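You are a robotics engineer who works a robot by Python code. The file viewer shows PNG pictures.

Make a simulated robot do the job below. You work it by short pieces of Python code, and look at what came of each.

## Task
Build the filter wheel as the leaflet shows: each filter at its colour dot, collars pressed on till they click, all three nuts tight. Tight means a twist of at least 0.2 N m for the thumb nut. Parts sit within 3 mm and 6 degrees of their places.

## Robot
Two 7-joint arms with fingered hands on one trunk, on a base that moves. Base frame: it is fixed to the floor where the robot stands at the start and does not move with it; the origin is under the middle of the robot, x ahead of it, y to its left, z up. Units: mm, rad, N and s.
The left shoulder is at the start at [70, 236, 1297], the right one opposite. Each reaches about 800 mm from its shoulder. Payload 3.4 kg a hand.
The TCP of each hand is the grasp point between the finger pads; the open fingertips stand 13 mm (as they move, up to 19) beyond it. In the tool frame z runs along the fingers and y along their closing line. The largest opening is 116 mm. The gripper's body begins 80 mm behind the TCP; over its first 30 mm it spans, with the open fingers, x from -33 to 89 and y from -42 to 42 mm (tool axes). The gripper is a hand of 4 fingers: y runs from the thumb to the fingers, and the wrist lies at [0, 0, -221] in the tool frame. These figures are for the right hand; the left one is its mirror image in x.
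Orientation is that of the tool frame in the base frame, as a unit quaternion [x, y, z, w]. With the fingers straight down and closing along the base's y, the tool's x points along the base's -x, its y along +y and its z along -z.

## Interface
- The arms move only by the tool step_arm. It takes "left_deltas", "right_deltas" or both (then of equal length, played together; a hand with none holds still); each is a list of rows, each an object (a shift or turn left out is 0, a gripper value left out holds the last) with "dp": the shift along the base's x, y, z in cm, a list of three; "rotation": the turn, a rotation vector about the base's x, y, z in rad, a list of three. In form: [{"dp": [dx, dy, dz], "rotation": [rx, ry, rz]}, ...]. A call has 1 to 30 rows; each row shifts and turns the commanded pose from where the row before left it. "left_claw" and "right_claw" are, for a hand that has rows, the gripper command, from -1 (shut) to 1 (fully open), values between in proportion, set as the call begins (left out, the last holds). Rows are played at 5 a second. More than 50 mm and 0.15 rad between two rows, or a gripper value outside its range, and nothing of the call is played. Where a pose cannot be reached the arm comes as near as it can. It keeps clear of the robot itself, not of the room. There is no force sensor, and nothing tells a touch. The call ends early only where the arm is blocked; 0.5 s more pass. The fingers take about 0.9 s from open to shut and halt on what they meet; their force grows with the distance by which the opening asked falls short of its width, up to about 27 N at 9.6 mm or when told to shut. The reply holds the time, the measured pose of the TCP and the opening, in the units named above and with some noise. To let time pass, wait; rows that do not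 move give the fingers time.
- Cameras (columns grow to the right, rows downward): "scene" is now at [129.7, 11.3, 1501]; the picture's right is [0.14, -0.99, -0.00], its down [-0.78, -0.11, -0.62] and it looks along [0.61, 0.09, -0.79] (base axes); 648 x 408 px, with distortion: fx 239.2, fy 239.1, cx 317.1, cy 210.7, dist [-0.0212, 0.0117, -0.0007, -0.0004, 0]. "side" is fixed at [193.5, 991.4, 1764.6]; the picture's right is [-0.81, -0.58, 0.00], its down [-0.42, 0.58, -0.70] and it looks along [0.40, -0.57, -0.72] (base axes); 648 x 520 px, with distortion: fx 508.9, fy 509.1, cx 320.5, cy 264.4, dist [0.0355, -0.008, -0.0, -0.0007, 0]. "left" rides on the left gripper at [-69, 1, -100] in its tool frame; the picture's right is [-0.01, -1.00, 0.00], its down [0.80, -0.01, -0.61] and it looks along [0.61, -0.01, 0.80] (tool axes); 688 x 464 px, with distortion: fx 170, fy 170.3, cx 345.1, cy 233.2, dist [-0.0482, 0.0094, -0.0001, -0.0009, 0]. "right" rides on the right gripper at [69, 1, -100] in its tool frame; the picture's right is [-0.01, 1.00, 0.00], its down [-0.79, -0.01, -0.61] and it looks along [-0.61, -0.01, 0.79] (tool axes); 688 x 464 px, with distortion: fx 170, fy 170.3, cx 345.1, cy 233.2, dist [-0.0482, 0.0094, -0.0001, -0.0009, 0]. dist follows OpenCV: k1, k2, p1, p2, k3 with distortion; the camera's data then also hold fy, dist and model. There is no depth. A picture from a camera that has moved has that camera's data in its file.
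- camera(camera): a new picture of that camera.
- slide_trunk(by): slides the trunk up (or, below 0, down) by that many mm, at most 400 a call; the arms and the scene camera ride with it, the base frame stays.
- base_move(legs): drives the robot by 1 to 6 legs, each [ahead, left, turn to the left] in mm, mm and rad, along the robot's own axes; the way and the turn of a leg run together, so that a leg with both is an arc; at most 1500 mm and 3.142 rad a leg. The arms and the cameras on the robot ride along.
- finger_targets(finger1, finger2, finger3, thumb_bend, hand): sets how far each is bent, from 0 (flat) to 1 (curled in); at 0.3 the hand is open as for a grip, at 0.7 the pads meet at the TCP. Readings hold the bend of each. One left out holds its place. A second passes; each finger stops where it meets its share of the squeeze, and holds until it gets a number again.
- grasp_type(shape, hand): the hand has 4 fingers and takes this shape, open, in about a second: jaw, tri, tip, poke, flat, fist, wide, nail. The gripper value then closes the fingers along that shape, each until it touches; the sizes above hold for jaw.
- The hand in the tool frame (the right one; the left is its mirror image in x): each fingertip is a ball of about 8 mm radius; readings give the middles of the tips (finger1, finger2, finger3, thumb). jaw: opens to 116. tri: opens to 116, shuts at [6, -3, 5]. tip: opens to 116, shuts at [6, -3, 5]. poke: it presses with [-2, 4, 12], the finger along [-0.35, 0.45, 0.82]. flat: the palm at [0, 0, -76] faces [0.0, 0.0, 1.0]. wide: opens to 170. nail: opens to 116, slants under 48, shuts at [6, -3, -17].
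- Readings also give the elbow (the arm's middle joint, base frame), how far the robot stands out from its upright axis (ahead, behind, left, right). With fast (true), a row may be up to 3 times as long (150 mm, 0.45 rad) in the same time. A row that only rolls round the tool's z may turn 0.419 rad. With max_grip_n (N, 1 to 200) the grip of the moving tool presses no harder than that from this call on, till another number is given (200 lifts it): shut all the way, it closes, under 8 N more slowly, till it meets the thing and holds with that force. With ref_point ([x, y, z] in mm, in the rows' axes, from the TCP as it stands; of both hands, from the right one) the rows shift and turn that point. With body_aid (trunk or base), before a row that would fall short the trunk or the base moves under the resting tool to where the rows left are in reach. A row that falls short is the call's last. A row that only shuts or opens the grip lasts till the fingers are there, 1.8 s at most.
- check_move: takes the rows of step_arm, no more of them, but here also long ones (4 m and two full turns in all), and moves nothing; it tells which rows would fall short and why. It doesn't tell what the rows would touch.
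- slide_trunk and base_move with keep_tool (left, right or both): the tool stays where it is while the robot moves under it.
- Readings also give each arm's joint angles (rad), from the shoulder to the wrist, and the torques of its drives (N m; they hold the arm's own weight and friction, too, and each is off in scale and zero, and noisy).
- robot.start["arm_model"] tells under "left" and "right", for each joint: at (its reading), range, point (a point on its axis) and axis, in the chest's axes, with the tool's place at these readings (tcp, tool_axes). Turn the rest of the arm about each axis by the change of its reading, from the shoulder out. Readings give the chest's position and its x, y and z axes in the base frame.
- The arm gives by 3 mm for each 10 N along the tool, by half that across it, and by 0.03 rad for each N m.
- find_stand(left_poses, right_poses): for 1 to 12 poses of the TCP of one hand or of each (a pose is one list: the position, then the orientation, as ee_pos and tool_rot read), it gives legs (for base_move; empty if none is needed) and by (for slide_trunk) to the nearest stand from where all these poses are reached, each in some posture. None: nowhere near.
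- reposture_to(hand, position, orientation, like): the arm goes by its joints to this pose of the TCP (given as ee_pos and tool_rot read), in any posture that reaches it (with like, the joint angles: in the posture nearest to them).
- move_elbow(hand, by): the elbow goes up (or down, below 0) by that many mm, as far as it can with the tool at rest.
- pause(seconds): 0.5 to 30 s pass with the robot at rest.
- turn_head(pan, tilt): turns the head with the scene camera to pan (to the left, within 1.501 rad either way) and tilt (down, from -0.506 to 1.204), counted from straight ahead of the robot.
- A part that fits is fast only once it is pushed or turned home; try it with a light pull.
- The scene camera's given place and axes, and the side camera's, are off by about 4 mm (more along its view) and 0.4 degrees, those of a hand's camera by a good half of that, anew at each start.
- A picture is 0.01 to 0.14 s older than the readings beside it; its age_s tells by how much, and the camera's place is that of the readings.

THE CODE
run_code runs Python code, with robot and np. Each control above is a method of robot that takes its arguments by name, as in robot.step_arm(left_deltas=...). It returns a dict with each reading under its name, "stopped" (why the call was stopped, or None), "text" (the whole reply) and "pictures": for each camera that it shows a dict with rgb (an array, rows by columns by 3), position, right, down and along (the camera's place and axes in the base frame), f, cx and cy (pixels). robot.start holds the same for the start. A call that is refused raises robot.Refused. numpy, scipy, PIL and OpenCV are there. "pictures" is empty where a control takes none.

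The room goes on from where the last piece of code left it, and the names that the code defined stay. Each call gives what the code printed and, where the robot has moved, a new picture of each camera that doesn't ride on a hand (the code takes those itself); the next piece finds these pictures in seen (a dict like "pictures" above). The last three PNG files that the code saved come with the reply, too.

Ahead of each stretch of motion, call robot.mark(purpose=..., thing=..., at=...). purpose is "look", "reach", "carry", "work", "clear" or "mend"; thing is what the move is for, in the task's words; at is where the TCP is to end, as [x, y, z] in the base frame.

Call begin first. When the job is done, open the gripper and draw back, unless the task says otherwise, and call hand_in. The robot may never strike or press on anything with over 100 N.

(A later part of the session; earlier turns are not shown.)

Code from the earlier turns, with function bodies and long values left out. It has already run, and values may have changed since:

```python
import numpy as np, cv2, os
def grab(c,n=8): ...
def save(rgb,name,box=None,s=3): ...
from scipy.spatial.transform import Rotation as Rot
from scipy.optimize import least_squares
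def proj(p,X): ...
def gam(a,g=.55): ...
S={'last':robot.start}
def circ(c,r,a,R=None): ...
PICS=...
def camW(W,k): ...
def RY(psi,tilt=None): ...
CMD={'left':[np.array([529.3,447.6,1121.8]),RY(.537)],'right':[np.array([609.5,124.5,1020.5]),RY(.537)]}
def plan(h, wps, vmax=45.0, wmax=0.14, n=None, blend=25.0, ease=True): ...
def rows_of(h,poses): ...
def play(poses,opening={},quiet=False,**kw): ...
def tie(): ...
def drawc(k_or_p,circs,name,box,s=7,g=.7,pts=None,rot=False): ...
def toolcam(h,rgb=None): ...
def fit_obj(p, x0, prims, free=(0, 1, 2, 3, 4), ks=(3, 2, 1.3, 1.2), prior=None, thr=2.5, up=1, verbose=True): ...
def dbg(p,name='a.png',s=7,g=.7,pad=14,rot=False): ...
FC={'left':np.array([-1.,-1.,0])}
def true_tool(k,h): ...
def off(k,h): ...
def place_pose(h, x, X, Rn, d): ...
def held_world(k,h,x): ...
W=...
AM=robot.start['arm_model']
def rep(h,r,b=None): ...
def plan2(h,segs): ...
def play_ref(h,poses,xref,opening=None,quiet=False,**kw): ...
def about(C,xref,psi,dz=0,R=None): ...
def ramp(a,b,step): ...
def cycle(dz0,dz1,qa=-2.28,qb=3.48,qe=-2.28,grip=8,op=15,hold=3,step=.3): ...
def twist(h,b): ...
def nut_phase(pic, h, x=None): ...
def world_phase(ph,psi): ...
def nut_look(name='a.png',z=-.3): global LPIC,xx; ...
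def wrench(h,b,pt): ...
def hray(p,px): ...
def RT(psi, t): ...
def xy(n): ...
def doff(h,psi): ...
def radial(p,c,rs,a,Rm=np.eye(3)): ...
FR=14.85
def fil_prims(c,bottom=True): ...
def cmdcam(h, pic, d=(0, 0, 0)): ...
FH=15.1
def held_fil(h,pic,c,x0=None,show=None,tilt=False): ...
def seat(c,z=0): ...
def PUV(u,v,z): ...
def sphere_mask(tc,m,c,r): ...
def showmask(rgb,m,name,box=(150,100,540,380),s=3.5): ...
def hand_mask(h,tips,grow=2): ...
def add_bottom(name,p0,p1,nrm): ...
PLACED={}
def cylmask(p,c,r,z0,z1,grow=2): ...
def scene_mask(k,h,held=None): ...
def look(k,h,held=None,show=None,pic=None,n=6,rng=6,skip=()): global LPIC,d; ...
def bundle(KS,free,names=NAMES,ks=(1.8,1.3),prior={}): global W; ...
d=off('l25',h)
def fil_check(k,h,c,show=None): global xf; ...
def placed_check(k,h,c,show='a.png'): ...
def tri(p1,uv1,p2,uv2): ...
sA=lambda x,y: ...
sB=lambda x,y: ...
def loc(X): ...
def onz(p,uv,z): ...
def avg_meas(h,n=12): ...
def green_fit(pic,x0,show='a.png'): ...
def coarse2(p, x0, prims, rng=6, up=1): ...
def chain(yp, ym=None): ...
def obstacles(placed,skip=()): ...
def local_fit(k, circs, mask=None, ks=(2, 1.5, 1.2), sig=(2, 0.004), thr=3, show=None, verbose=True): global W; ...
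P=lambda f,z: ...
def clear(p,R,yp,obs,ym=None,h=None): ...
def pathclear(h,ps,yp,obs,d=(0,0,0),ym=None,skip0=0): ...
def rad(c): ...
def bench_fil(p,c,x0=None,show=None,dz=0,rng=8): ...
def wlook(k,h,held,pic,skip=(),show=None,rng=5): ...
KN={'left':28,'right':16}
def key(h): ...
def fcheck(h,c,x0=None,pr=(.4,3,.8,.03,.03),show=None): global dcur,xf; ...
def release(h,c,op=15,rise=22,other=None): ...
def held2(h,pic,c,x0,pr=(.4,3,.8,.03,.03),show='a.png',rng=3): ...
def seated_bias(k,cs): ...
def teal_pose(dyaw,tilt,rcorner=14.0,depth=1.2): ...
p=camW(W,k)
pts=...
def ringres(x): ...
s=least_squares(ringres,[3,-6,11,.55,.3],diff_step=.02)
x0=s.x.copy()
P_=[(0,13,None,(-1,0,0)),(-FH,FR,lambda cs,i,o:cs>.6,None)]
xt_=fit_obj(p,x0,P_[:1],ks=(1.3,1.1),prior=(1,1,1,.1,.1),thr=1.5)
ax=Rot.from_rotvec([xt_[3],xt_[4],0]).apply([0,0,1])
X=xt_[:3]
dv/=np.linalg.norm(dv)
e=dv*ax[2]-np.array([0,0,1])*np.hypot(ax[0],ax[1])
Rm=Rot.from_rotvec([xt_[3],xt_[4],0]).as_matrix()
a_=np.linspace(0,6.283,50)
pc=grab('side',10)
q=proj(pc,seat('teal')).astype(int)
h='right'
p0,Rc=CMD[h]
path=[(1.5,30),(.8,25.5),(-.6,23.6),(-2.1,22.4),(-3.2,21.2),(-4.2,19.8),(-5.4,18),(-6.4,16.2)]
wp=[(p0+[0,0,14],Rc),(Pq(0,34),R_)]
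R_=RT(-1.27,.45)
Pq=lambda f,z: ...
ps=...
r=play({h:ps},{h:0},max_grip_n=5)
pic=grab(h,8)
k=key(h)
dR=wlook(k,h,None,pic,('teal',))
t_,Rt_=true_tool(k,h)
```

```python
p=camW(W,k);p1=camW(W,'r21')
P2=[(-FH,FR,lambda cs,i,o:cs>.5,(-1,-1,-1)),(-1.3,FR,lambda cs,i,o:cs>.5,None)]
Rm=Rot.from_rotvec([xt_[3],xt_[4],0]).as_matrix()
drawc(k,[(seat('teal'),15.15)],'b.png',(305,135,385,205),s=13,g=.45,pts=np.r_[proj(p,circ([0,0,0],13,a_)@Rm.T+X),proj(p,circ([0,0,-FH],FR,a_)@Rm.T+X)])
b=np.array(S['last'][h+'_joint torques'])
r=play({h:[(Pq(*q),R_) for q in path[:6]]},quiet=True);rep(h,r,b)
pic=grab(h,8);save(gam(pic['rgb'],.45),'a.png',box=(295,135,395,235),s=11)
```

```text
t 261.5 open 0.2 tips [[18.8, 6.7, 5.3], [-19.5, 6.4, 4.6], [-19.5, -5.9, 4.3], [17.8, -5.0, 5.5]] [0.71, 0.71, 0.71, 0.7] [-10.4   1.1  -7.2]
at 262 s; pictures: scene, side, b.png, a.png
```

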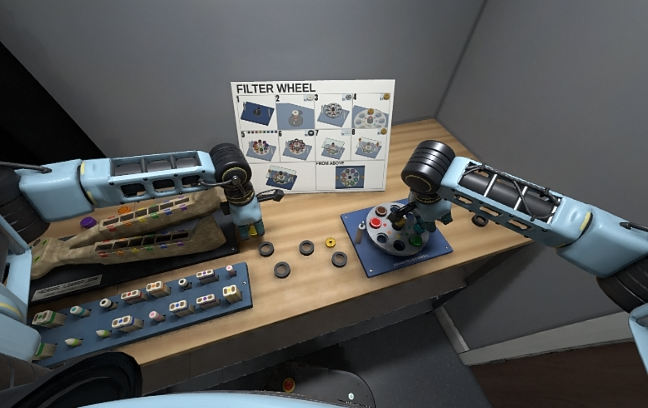

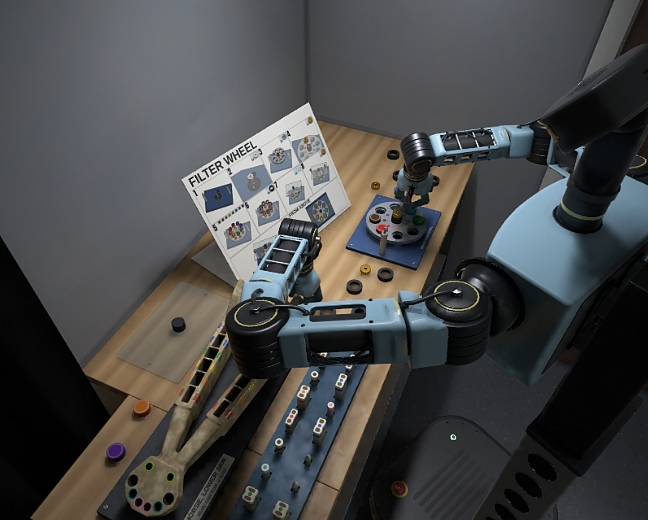

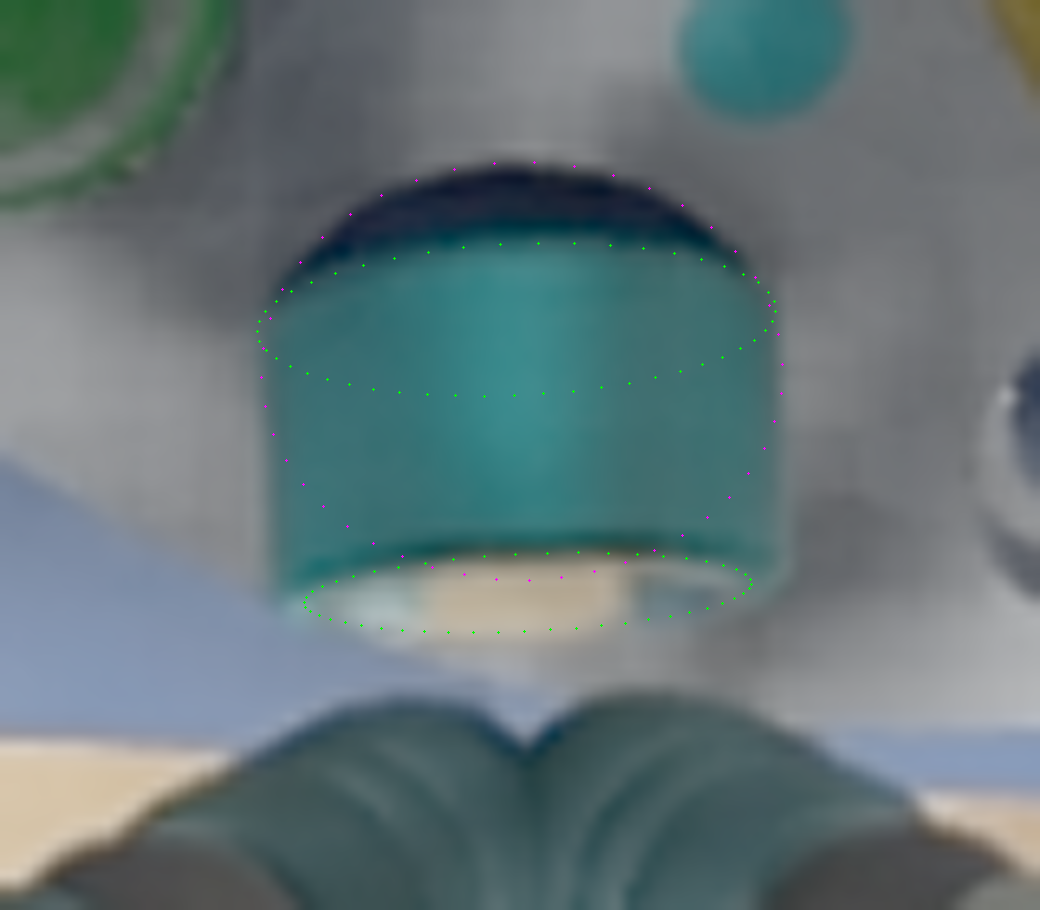

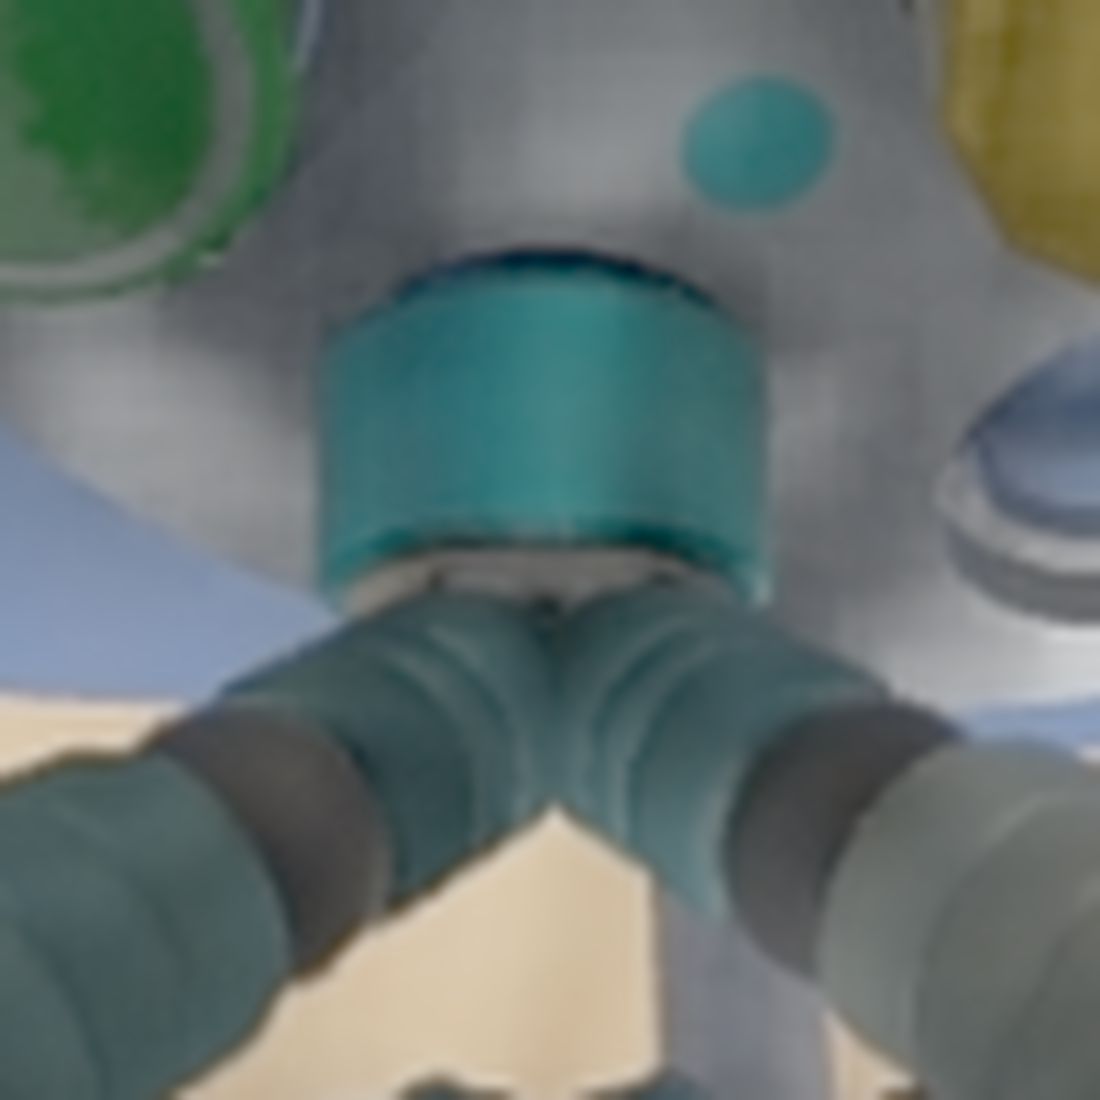

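```python
def teal_state(x0,show='b.png'):
    global k,pic,xt_,dR
    pic=grab(h,8);k=key(h);look(k,h,None,pic=pic,skip=('teal',),rng=6);dR=off(k,h);p=camW(W,k)
    t_,Rt_=true_tool(k,h);tp=np.mean([t_+Rt_.apply(q)-seat('teal') for q in np.array(S['last']['right_fingertips'])[[0,3]]],0);print('tips along',(tp@dv).round(1),'z',tp[2].round(1))
    P2=[(-FH+.8,FR,lambda cs,i,o:cs>.55,(0,-1,-1)),(0,13.,lambda cs,i,o:cs>.55,(-1,0,0))]
    x=fit_obj(p,coarse2(p,x0,P2,5),P2,ks=(2.5,1.5,1.2),prior=(.7,.7,.5,.08,.08))
    a=Rot.from_rotvec([x[3],x[4],0]);ax=a.apply([0,0,1]);o=x[:3]-seat('teal');print('top along',(o@dv).round(1),'z',o[2].round(1),'tilt',np.arccos(ax[2]).round(3),np.arctan2(ax[1],ax[0]).round(2))
    drawc(k,[(seat('teal'),15.15)],show,(305,145,385,215),s=13,g=.45,pts=np.r_[proj(p,circ([0,0,0],13,a_)@a.as_matrix().T+x[:3]),proj(p,circ([0,0,-FH],FR,a_)@a.as_matrix().T+x[:3])]);xt_=x
rv=np.cross([0,0,1],dv)*.5
teal_state([*(seat('teal',11)+4*dv),rv[0],rv[1]])
```

```text
r23 n [-0.4075 -0.1585  0.0497  0.0003 -0.0045  0.0043] sd [0.0564 0.063  0.0435 0.0007 0.0004 0.0004] pts 374 rms 0.197
 tool in plate [-21.62 -65.14  63.65] true-cmd [ 2.32 -2.87  6.65] rot [-0.001  -0.0092 -0.0052]
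 tool in plate [-21.62 -65.14  63.65] true-cmd [ 2.32 -2.87  6.65] rot [-0.001  -0.0092 -0.0052]
tips along -0.1 z 23.2
fit [600.802   5.221 908.639   0.377   0.04 ] sd [0.45  0.708 1.206 0.037 0.011] n [26, 28] med px 0.171
top along -2.4 z 18.3 tilt 0.379 -1.47
at 262 s; pictures: b.png
```

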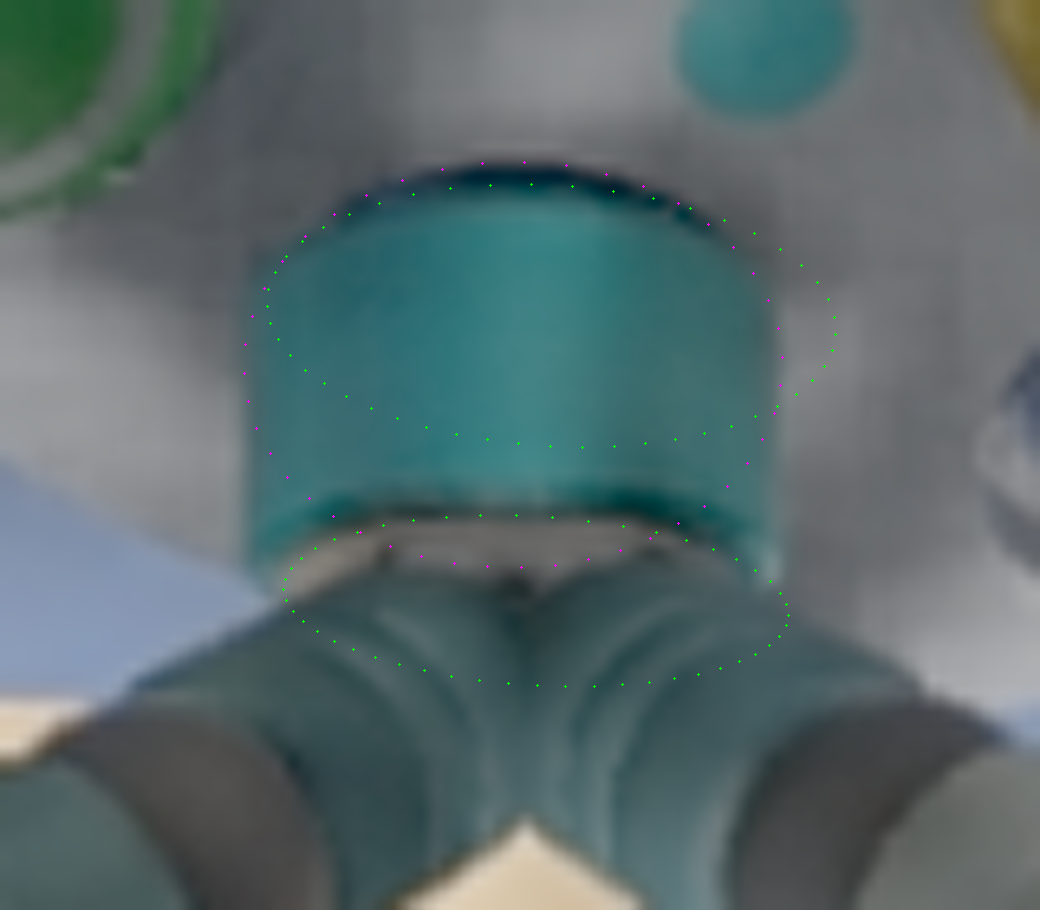

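```python
r=play({h:[(Pq(*q),R_) for q in[(-5.8,20.8),(-7.3,21.4),(-8.8,21.6)]]},quiet=True);rep(h,r,b)
pic=grab(h,8);k=key(h);look(k,h,None,pic=pic,skip=('teal',),rng=6)
def tipsay():
    t_,Rt_=true_tool(k,h);tp=np.mean([t_+Rt_.apply(q)-seat('teal') for q in np.array(S['last']['right_fingertips'])[[0,3]]],0);print('tips along',(tp@dv).round(1),'z',tp[2].round(1))
tipsay();drawc(k,[(seat('teal'),15.15),(seat('teal',9.4),FR)],'a.png',(305,145,385,215),s=13,g=.45)
```

```text
t 262.5 open 0.2 tips [[18.8, 6.7, 5.3], [-19.5, 6.4, 4.6], [-19.5, -5.9, 4.3], [17.8, -5.0, 5.5]] [0.71, 0.71, 0.71, 0.7] [-4.9  0.7 -5. ]
r24 n [-0.0237  0.1724  0.4647  0.002  -0.001   0.0036] sd [0.0585 0.0761 0.0484 0.0008 0.0004 0.0005] pts 359 rms 0.193
 tool in plate [-22.15 -55.72  59.55] true-cmd [ 2.54 -1.07  4.77] rot [ 0.0011 -0.0059 -0.0021]
tips along -9.5 z 19.1
at 263 s; pictures: scene, side, a.png
```

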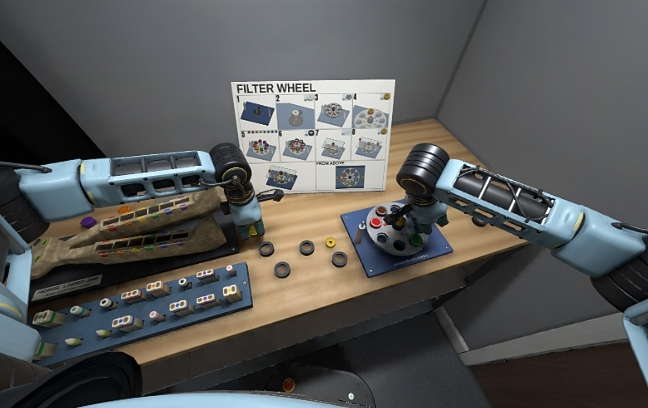

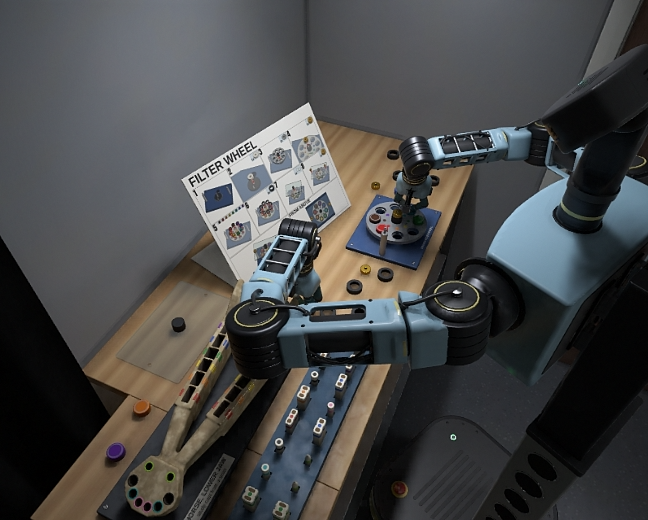

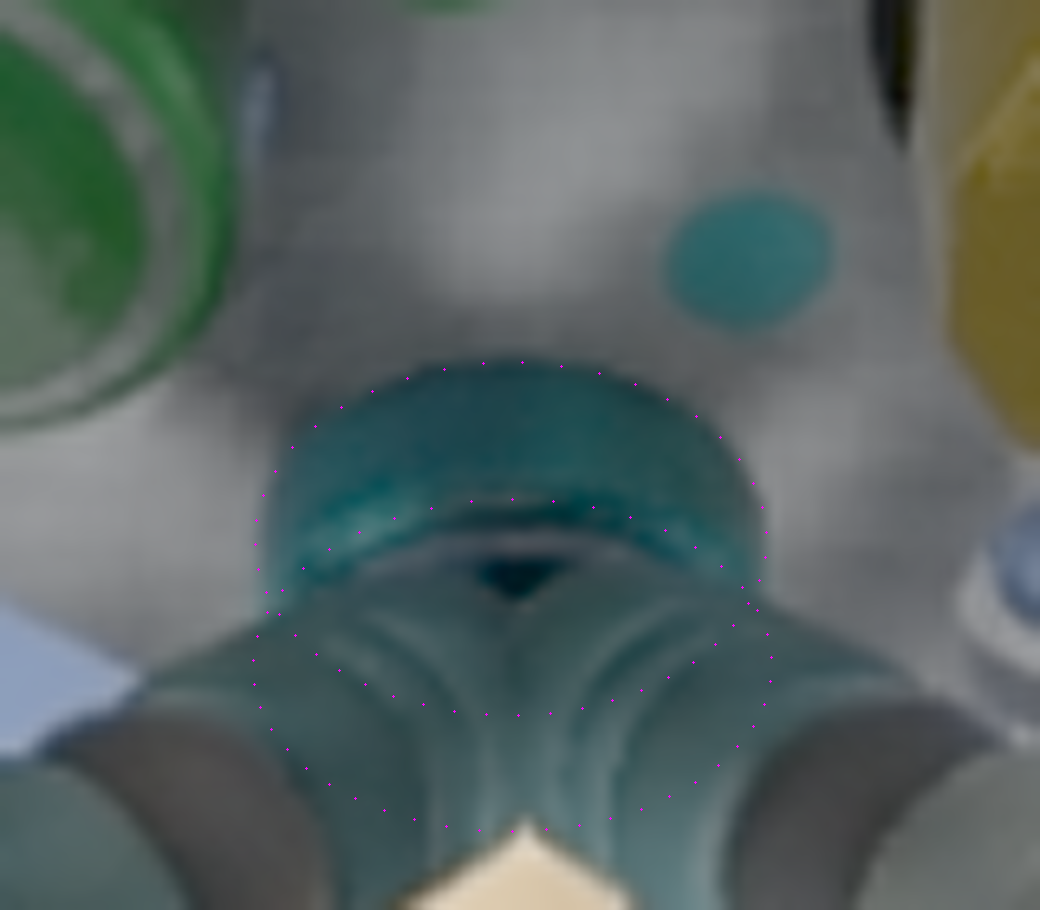

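```python
PLACED['teal']='filter';FC['right']=np.array([-2.7,.7,.9])
dR=np.array([1.6,-.9,1.]);dL=np.array([2.2,-.3,-.7])
pl_=grab('left',10);xfl=held2('left',pl_,'yellow',[-.7,-1,0,0,0],show='c.png',rng=4);assert np.linalg.norm(xfl[:3]-FC['left'])<3
p0,Rc=CMD['right'];B=xy('blue')+[0,0,FH+1]-dR
wr=[(p0+[-1,3,25],Rc),(PUV(590,-135,985),RT(-1.3,.25)),(PUV(640,-205,985),RY(-1.35)),(B+[0,0,85],RY(-1.35)),(B+[0,0,50],RY(-1.35))]
psr=plan('right',wr,vmax=30,blend=12);print(pathclear('right',psr,22,obstacles(PLACED),dR))
p0,Rc=CMD['left'];psi=rad('yellow')-np.pi+.3
tg,Rt=place_pose('left',[*xfl[:3],0,0],seat('yellow',FH+5),RY(psi),dL)
wl=[(p0+[0,-2,40],Rc),(PUV(640,150,965),RY(-.85)),(PUV(566,10,965),RY(-.1)),(tg+[0,0,25],Rt),(tg,Rt)]
psl=plan2('left',[([(p0+[0,0,8],Rc)],dict(vmax=8,ease=False)),(wl,dict(vmax=40,blend=12))]);print(pathclear('left',psl,9,obstacles(PLACED),dL),len(psl),len(psr))
print(robot.check_move(left_deltas=rows_of('left',psl))['text'][:200]);print(robot.check_move(right_deltas=rows_of('right',psr))['text'][:200])
```

```text
fit [ 0.158  0.037  0.169 -0.001 -0.   ] sd [0.091 0.025 0.14  0.006 0.005] n [78, 65] med px 0.09
[(4.9, 'green'), (16.5, 'nut'), (16.0, 'studR'), (20.1, 'studR'), (20.7, 'studR'), (18.2, 'studR'), (18.9, 'studR'), (23.4, 'studR'), (21.8, 'postR'), (20.7, 'postR')]
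[(186.9, 'postL'), (188.9, 'postL'), (178.2, 'studL'), (154.7, 'studL'), (129.5, 'postL'), (96.9, 'studL'), (69.3, 'studL'), (45.8, 'studL'), (24.2, 'studL'), (4.3, 'studL'), (-2.3, 'studL'), (-2.8, 'studL'), (13.3, 'studL'), (20.9, 'nut'), (11.5, 'nut'), (11.1, 'nut')] 16 10
left hand would fall short: row 12, 13, 14, 15 (row 12: the arm would meet the other arm; short by 26.0 mm and 0.122 rad; no clear posture reaches the last pose from here; it does with the base 100.0 
every row is in reach
right fingertips at the last pose, as now bent (base frame): [[684.0, -72.0, 913.0], [692.0, -109.0, 914.0], [680.0, -111.0, 914.0], [673.0, -75.0, 912.0]]
at 263 s; pictures: scene, side, c.png
```

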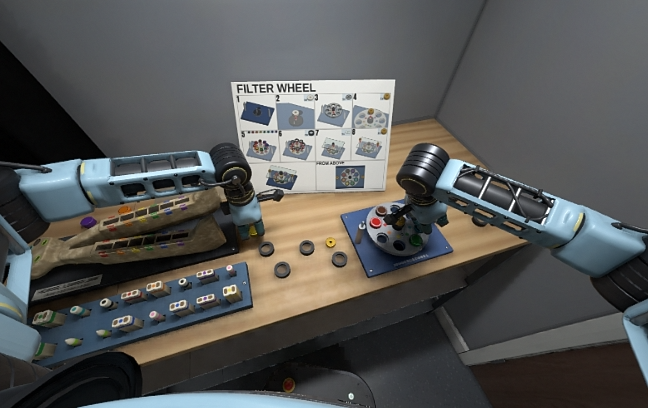

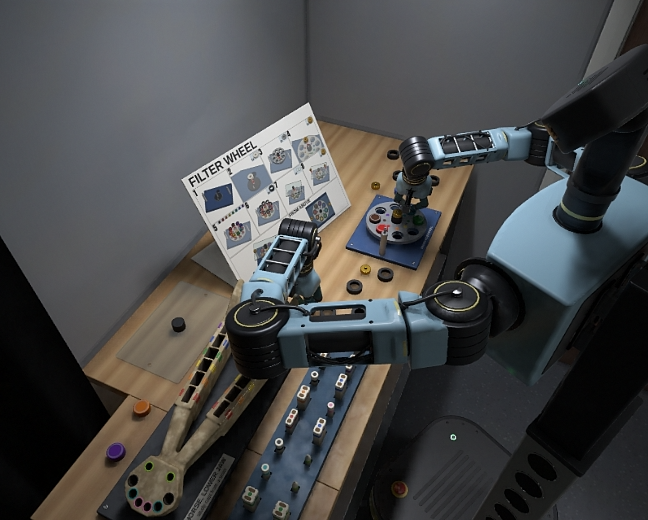

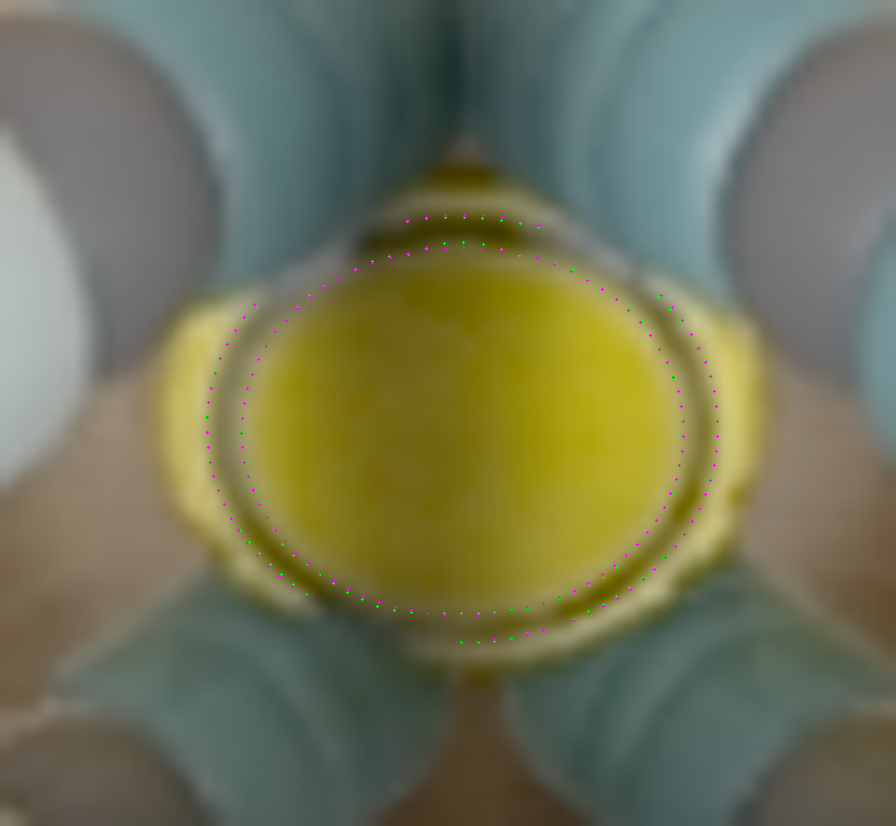

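```python
wl=[(p0+[0,-2,40],Rc),(PUV(600,160,950),RY(-.8)),(PUV(552,50,955),RY(-.15)),(tg+[-2,4,32],Rt),(tg,Rt)]
psl=plan2('left',[([(p0+[0,0,8],Rc)],dict(vmax=8,ease=False)),(wl,dict(vmax=40,blend=12))]);pcs=pathclear('left',psl,9,obstacles(PLACED),dL);print(min(pcs))
n=max(len(psl),len(psr));t=robot.check_move(left_deltas=rows_of('left',psl+[psl[-1]]*(n-len(psl))),right_deltas=rows_of('right',psr+[psr[-1]]*(n-len(psr))))['text'];print(t[:300])
if t.startswith('every') and min(pcs)[0]>8:
    robot.mark(purpose='carry',thing='yellow filter',at=tg.tolist())
    r=play({'left':psl,'right':psr},{'right':28})
    xf=xfl;o=fcheck('left','yellow',show='a.png');seated_bias('l%d'%KN['left'],['teal','brown','red'])
    pr_=grab('right',6);save(gam(PICS['l%d'%KN['left']][1]['rgb'],.7),'b.png',s=2)
```

```text
(11.1, 'nut')
every row is in reach
left fingertips at the last pose, as now bent (base frame): [[575.0, 77.0, 906.0], [537.0, 75.0, 906.0], [539.0, 57.0, 905.0], [576.0, 64.0, 905.0]]
right fingertips at the last pose, as now bent (base frame): [[684.0, -72.0, 913.0], [692.0, -109.0, 914.0], [680.0, -111.0, 914.
left t 267.2 pos [557.3  67.3 909.5] err [ 0.2 -1.6 -1.8] rerr [ 0.002 -0.002  0.001] yaw 0.08 open 1.5 
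  q [1.419, -0.264, -1.6, 1.004, -1.707, 1.501, 0.031] tq [13.23, -1.53, 4.45, 0.49, -0.01, -0.01, 0.0] 
  elbow [510.4, 370.4, 1159.3] tips [[-19.2, 7.5, 4.3], [19.8, 8.6, 3.1], [18.7, -7.9, 3.7], [-19.0, -5.2, 4.6]] [0.7, 0.7, 0.7, 0.72]
right t 267.2 pos [681.1 -91.6 915.4] err [-1.4  0.  -1.8] rerr [-0.002 -0.006 -0.003] yaw -1.353 open 27.4 
  q [1.267, 0.56, -1.182, 1.018, 1.229, -1.616, -0.066] tq [12.62, 1.36, 5.05, 1.2, 0.05, -0.01, -0.11] 
  elbow [372.8, -105.4, 1133.7] tips [[18.9, 21.9, 5.5], [-19.1, 22.2, 4.9], [-19.2, -22.5, 4.9], [18.1, -22.3, 4.9]] [0.6, 0.6, 0.6, 0.61]
fit [-0.155  0.094  0.133  0.002 -0.052] sd [0.153 0.05  0.213 0.008 0.01 ] n [74, 37] med px 0.237
l32 n [ 0.0143 -0.124  -0.3108  0.0006 -0.0015  0.0017] sd [0.0528 0.0405 0.0303 0.0004 0.0003 0.0002] pts 627 rms 0.229
 tool in plate [-51.76  20.07  47.85] true-cmd [ 1.15 -1.98 -0.73] rot [ 0.0037 -0.0023  0.0023]
l32 n [-0.0838 -0.2898 -0.4015 -0.0001 -0.0049  0.0078] sd [0.1278 0.1825 0.1265 0.0017 0.0008 0.0008] pts 257 rms 0.117
 tool in plate [-51.6   20.52  47.87] true-cmd [ 1.23 -1.51 -0.71] rot [ 0.0027 -0.0017 -0.0047]
==> yellow bottom [ 0.16 -1.05  5.05] top [-0.66 -1.12 20.13]
l32 teal [-0.3  -0.54  8.65] D 134 ratio 1.0071 rescaled [-0.12 -0.04  9.45] 151
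l32 brown [0.58 0.01 9.45] D 118 ratio 1.0011 rescaled [ 0.54 -0.    9.57] 81
l32 red [-0.13  0.04  9.17] D 118 ratio 1.002 rescaled [-0.13 -0.04  9.39] 160
at 267 s; pictures: scene, side, a.png, b.png
```

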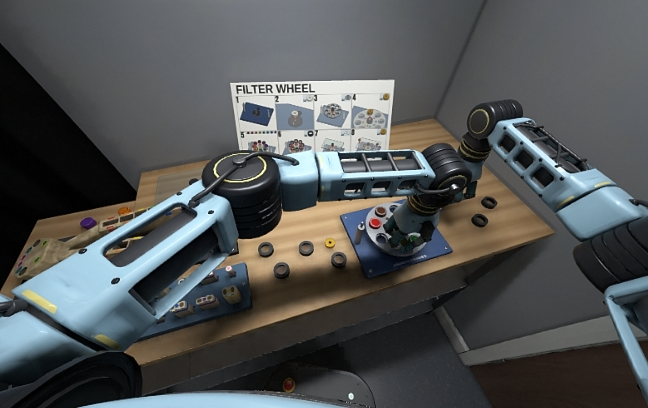

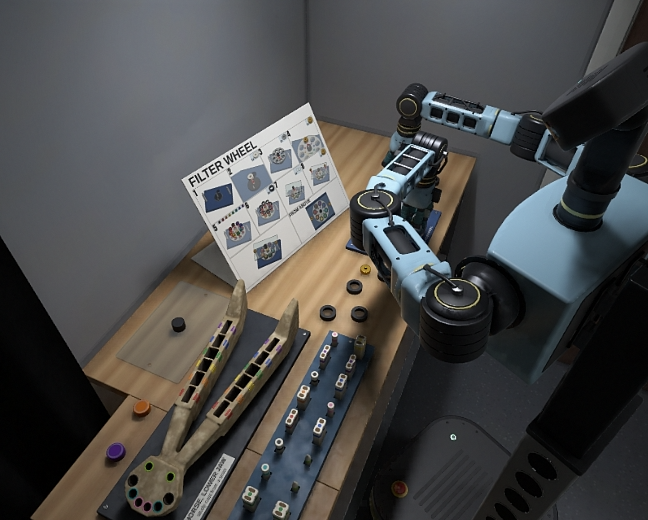

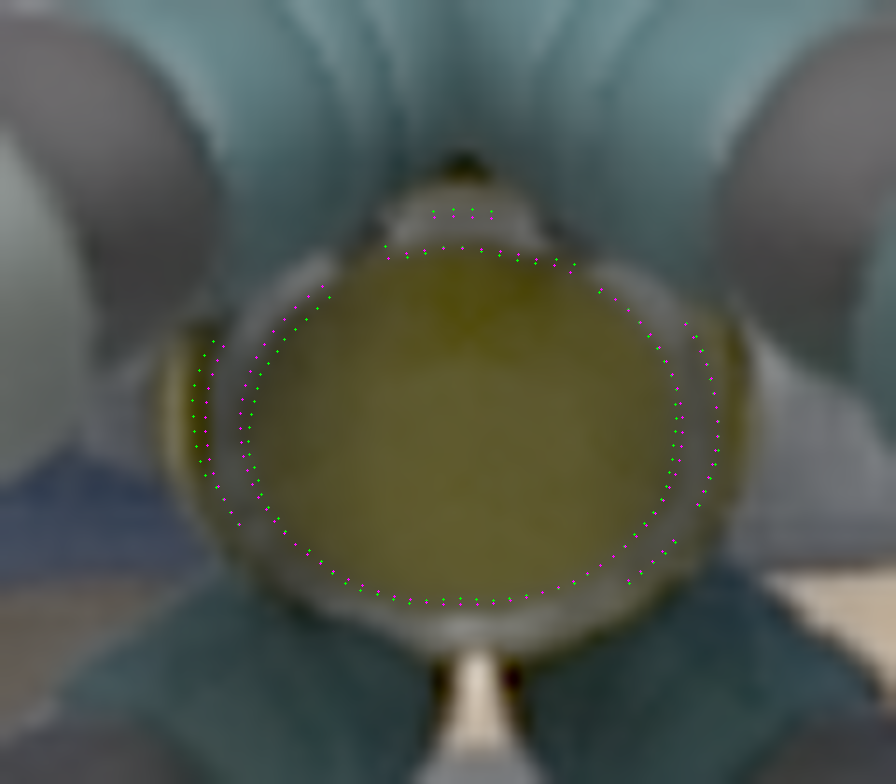

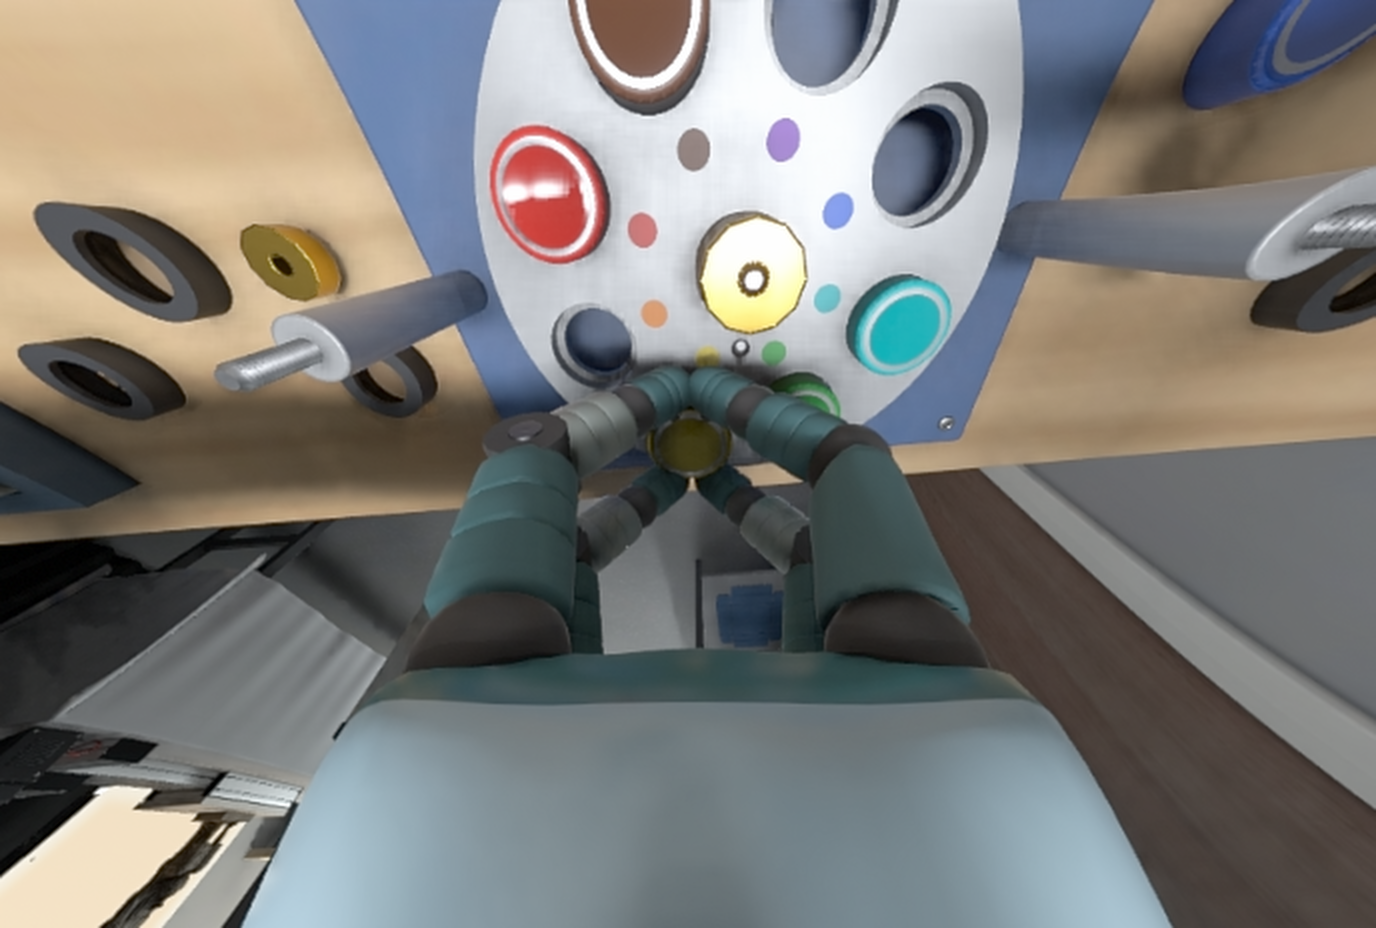

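```python
def fcheck2(h,c,xref,show=None):
    # keep the depth and tilt of the well-lit fit; take only the shift across the view from this picture
    global xf,dcur
    pic=grab(h,10);tc=toolcam(h,pic['rgb']);P_=fil_prims(c,False)
    x=fit_obj(tc,xref,P_,up=-1,ks=(1.3,1.1),free=(0,1),thr=1.5,verbose=False)
    if show: dbg(tc,show,s=14,g=.5)
    print('shift in grip',(x[:2]-xref[:2]).round(2));xf=x
    k=key(h);dcur=wlook(k,h,(xf,FR,FH),pic,(c,))
    X,ax=held_world(k,h,xf);o=X-ax*FH-seat(c);print('==>',c,'bottom',o.round(2),'top',(X-seat(c)).round(2));return o
xy0=np.array([-.15,.04,-.25,0,0]);o=fcheck2('left','yellow',xy0)
kr=key('right');look(kr,'right',None,pic=pr_,rng=4);dRv=d.copy();xb=bench_fil(camW(W,kr),'blue',show='b.png')
p0,Rc=CMD['left'];c_=-np.array([o[0],o[1],0])*.8
psr=plan('right',[(np.array([xb[0],xb[1],W['zt']+FH+1.2])-dRv,None)],vmax=12)
r=play({'left':[(p0+c_+[0,0,-1.2],Rc),(p0+c_+[0,0,-(o[2]-2.3)],Rc),(p0+c_+[0,0,-(o[2]-1.4)],Rc)],'right':psr})
o=fcheck2('left','yellow',xy0)
```

```text
shift in grip [-0.43  0.21]
l33 n [ 0.0117 -0.1189 -0.3036  0.0007 -0.0015  0.0017] sd [0.0529 0.0407 0.0304 0.0004 0.0003 0.0002] pts 625 rms 0.23
 tool in plate [-51.76  20.07  47.84] true-cmd [ 1.15 -1.98 -0.73] rot [ 0.0037 -0.0023  0.0023]
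l33 n [-0.0859 -0.2856 -0.3981 -0.     -0.0049  0.0079] sd [0.1277 0.1823 0.1263 0.0017 0.0008 0.0008] pts 257 rms 0.114
 tool in plate [-51.6   20.52  47.86] true-cmd [ 1.23 -1.5  -0.71] rot [ 0.0026 -0.0017 -0.0047]
==> yellow bottom [-0.22 -0.89  5.41] top [-0.24 -0.93 20.51]
r25 n [ 0.3605  0.842  -0.5382  0.0002  0.0006  0.0006] sd [0.0693 0.0741 0.0845 0.0007 0.0006 0.0004] pts 195 rms 0.219
 tool in plate [  40.9  -161.11   54.23] true-cmd [ 2.12 -1.05 -0.24] rot [-0.0039 -0.004  -0.0005]
fit [683.932 -92.643 867.216   0.      0.   ] sd [0.036 0.037] n [57, 66, 24] med px 0.095
left t 268.9 pos [557.1  69.5 904.5] err [-0.2 -0.1 -2.8] rerr [0.002 0.    0.001] yaw 0.08 open 1.5 
  q [1.41, -0.262, -1.607, 1.004, -1.71, 1.492, 0.03] tq [13.42, -1.85, 4.43, 0.53, -0.04, -0.04, 0.02] 
  elbow [513.1, 371.3, 1154.5] tips [[-19.2, 7.5, 4.3], [19.8, 8.6, 3.1], [18.7, -7.9, 3.7], [-19.0, -5.2, 4.6]] [0.7, 0.7, 0.7, 0.72]
right t 268.9 pos [680.3 -91.2 869. ] err [-1.5  0.4  0.3] rerr [-0.001 -0.004 -0.001] yaw -1.351 open 27.4 
  q [1.196, 0.527, -1.19, 0.949, 1.199, -1.525, -0.098] tq [12.43, 1.38, 4.59, 1.59, 0.03, 0.12, -0.12] 
  elbow [374.7, -101.2, 1116.9] tips [[18.9, 21.9, 5.5], [-19.1, 22.2, 4.9], [-19.2, -22.5, 4.9], [18.1, -22.3, 4.9]] [0.6, 0.6, 0.6, 0.61]
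shift in grip [-0.57  0.24]
l34 n [-0.3495  0.3078  0.0517 -0.0008 -0.0005 -0.0003] sd [0.0486 0.0399 0.0284 0.0004 0.0002 0.0002] pts 608 rms 0.227
 tool in plate [-51.51  20.77  43.08] true-cmd [ 1.09 -1.95 -1.48] rot [ 0.0038 -0.0014  0.0021]
l34 n [-0.413   0.3431  0.0374  0.0003 -0.0043  0.0058] sd [0.1159 0.1638 0.1149 0.0016 0.0007 0.0007] pts 254 rms 0.108
 tool in plate [-51.37  21.24  43.04] true-cmd [ 1.14 -1.47 -1.52] rot [ 0.0034 -0.0025 -0.005 ]
==> yellow bottom [ 0.01 -0.09  0.59] top [-0.03 -0.14 15.69]
at 269 s; pictures: scene, side, b.png
```

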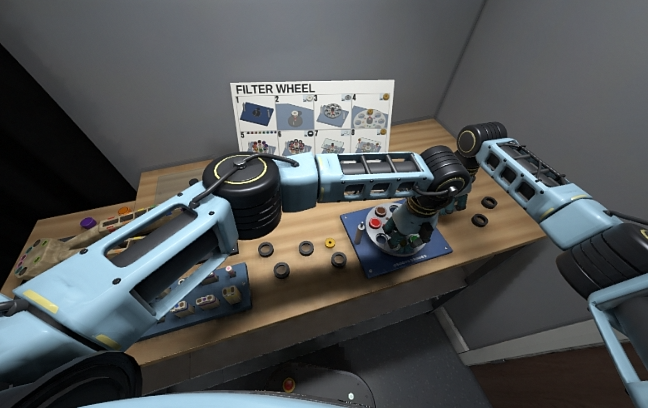

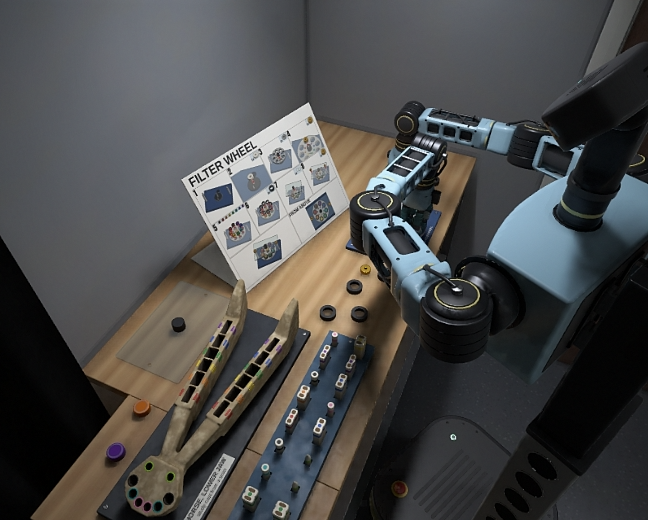

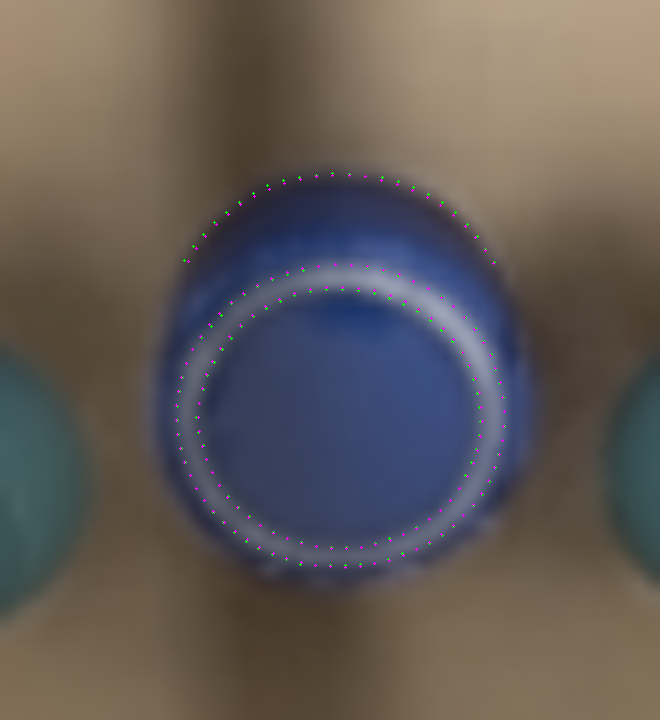

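```python
h='left';p0,Rc=CMD[h];b=np.array(S['last'][h+'_joint torques'])
r=play({h:[(p0+[0,0,-1.2],Rc),(p0+[0,0,-2.4],Rc),(p0+[0,0,-3.2],Rc)],'right':[CMD['right']]*6},{'right':0},quiet=True,max_grip_n=5);rep(h,r,b);rep('right',r)
o=fcheck2('left','yellow',xy0)
def release(h,c,op=20,rise=22):
    p0,Rc=CMD[h];robot.mark(purpose='clear',thing=c+' filter',at=(p0+[0,0,rise]).tolist())
    r=play({h:[(p0+[0,0,.5],Rc),(p0+[0,0,1.5],Rc),(p0+[0,0,4],Rc),(p0+[0,0,11],Rc),(p0+[0,0,rise],Rc)]},{h:op},True);rep(h,r)
    PLACED[c]='filter';k=key(h);pic=grab(h,6);wlook(k,h,None,pic);p=camW(W,k)
    P_=fil_prims(c,False);x=fit_obj(p,coarse2(p,[*seat(c,9.4),0,0],P_,5),P_,ks=(1.5,1.2),prior=(1,1,2,.1,.1),thr=1.5)
    dv=x[:3]-p['position'];c2=(seat(c)-p['position'])[:2];s=(c2@dv[:2])/(dv[:2]@dv[:2])
    print('==>',c,'top',(x[:3]-seat(c)).round(2),'tilt',x[3:].round(3),'on axis',(p['position']+s*dv-seat(c)).round(2))
    drawc(k,[(seat(c,9.4),FR)],'a.png',(295,150,400,250),s=10,g=.6)
if o[2]<-1.8 and np.hypot(o[0],o[1])<.9: release('left','yellow')
```

```text
t 270.4 open 1.5 tips [[-19.2, 7.5, 4.3], [19.8, 8.6, 3.1], [18.7, -7.9, 3.7], [-19.0, -5.2, 4.6]] [0.7, 0.7, 0.7, 0.72] [ 0.7  0.7 -1.6]
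t 270.4 open 6.1 tips [[19.0, 10.1, 3.2], [-19.6, 7.6, 2.2], [-19.5, -7.0, 3.9], [19.2, -8.7, 3.2]] [0.69, 0.71, 0.71, 0.68] 
shift in grip [-0.2   0.27]
l35 n [-0.0348  0.0523 -0.3067 -0.0006 -0.0014  0.0014] sd [0.0472 0.0388 0.0279 0.0004 0.0002 0.0002] pts 607 rms 0.237
 tool in plate [-51.72  20.87  40.59] true-cmd [ 0.87 -1.9  -0.77] rot [ 0.0042 -0.0016  0.0022]
l35 n [-0.1118 -0.078  -0.49   -0.0015 -0.0053  0.0078] sd [0.1092 0.1582 0.1106 0.0016 0.0007 0.0007] pts 254 rms 0.112
 tool in plate [-51.54  21.36  40.72] true-cmd [ 0.94 -1.39 -0.64] rot [ 0.0035 -0.0008 -0.0052]
==> yellow bottom [-0.58 -0.   -1.73] top [-0.59 -0.06 13.37]
at 270 s; pictures: scene, side
```

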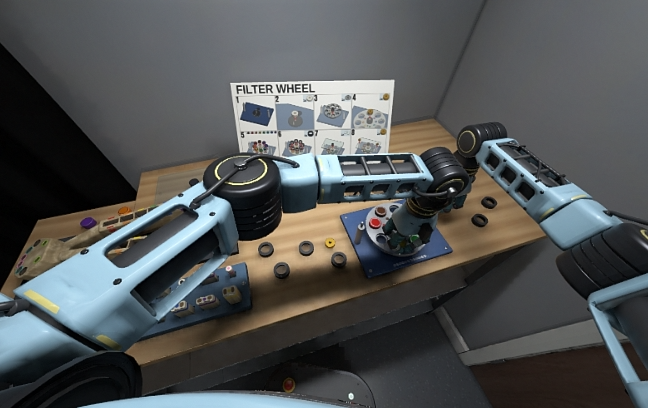

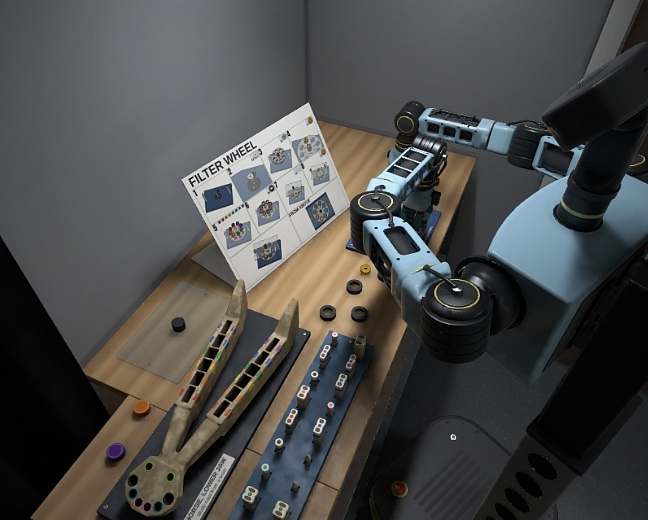

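```python
def release(h,c,op=20,rise=2):
    p0,Rc=CMD[h];robot.mark(purpose='clear',thing=c+' filter',at=(p0+[0,0,25]).tolist())
    r=play({h:[(p0+[0,0,.3],Rc),(p0+[0,0,.8],Rc),(p0+[0,0,rise],Rc)]},{h:op},True);rep(h,r)
    PLACED[c]='filter';k=key(h);pic=grab(h,8);wlook(k,h,None,pic);p=camW(W,k)
    P_=fil_prims(c,False);x=fit_obj(p,coarse2(p,[*seat(c,9.4),0,0],P_,5),P_,ks=(1.5,1.2),prior=(1,1,2,.1,.1),thr=1.5)
    dv=x[:3]-p['position'];c2=(seat(c)-p['position'])[:2];s=(c2@dv[:2])/(dv[:2]@dv[:2])
    print('==>',c,'top',(x[:3]-seat(c)).round(2),'tilt',x[3:].round(3),'on axis',(p['position']+s*dv-seat(c)).round(2))
    drawc(k,[(seat(c,9.4),FR)],'a.png',(300,175,390,255),s=11,g=.5)
release('left','yellow')
```

```text
t 271.9 open 20.6 tips [[-19.1, 17.5, 5.1], [19.3, 18.1, 4.6], [19.2, -17.9, 4.6], [-18.6, -17.6, 4.3]] [0.63, 0.63, 0.63, 0.62] 
l36 n [ 0.239   0.1867  0.0908 -0.0015 -0.0019 -0.0001] sd [0.0479 0.0399 0.0287 0.0004 0.0002 0.0002] pts 591 rms 0.229
 tool in plate [-51.5  20.4  41.3] true-cmd [ 1.17 -2.32 -2.06] rot [ 0.004  -0.0009  0.0022]
l36 n [ 0.113   0.2016  0.1515  0.     -0.0054  0.0064] sd [0.1127 0.1646 0.1178 0.0016 0.0007 0.0007] pts 250 rms 0.12
 tool in plate [-51.35  20.88  41.17] true-cmd [ 1.22 -1.81 -2.19] rot [ 0.003  -0.0024 -0.0052]
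fit [553.216  67.264 898.236   0.15    0.015] sd [0.371 0.071 0.589 0.017 0.012] n [50, 57] med px 0.26
==> yellow top [-4.9  -2.24  7.89] tilt [0.15  0.015] on axis [ 0.15 -1.82 15.41]
at 272 s; pictures: scene, side, a.png
```

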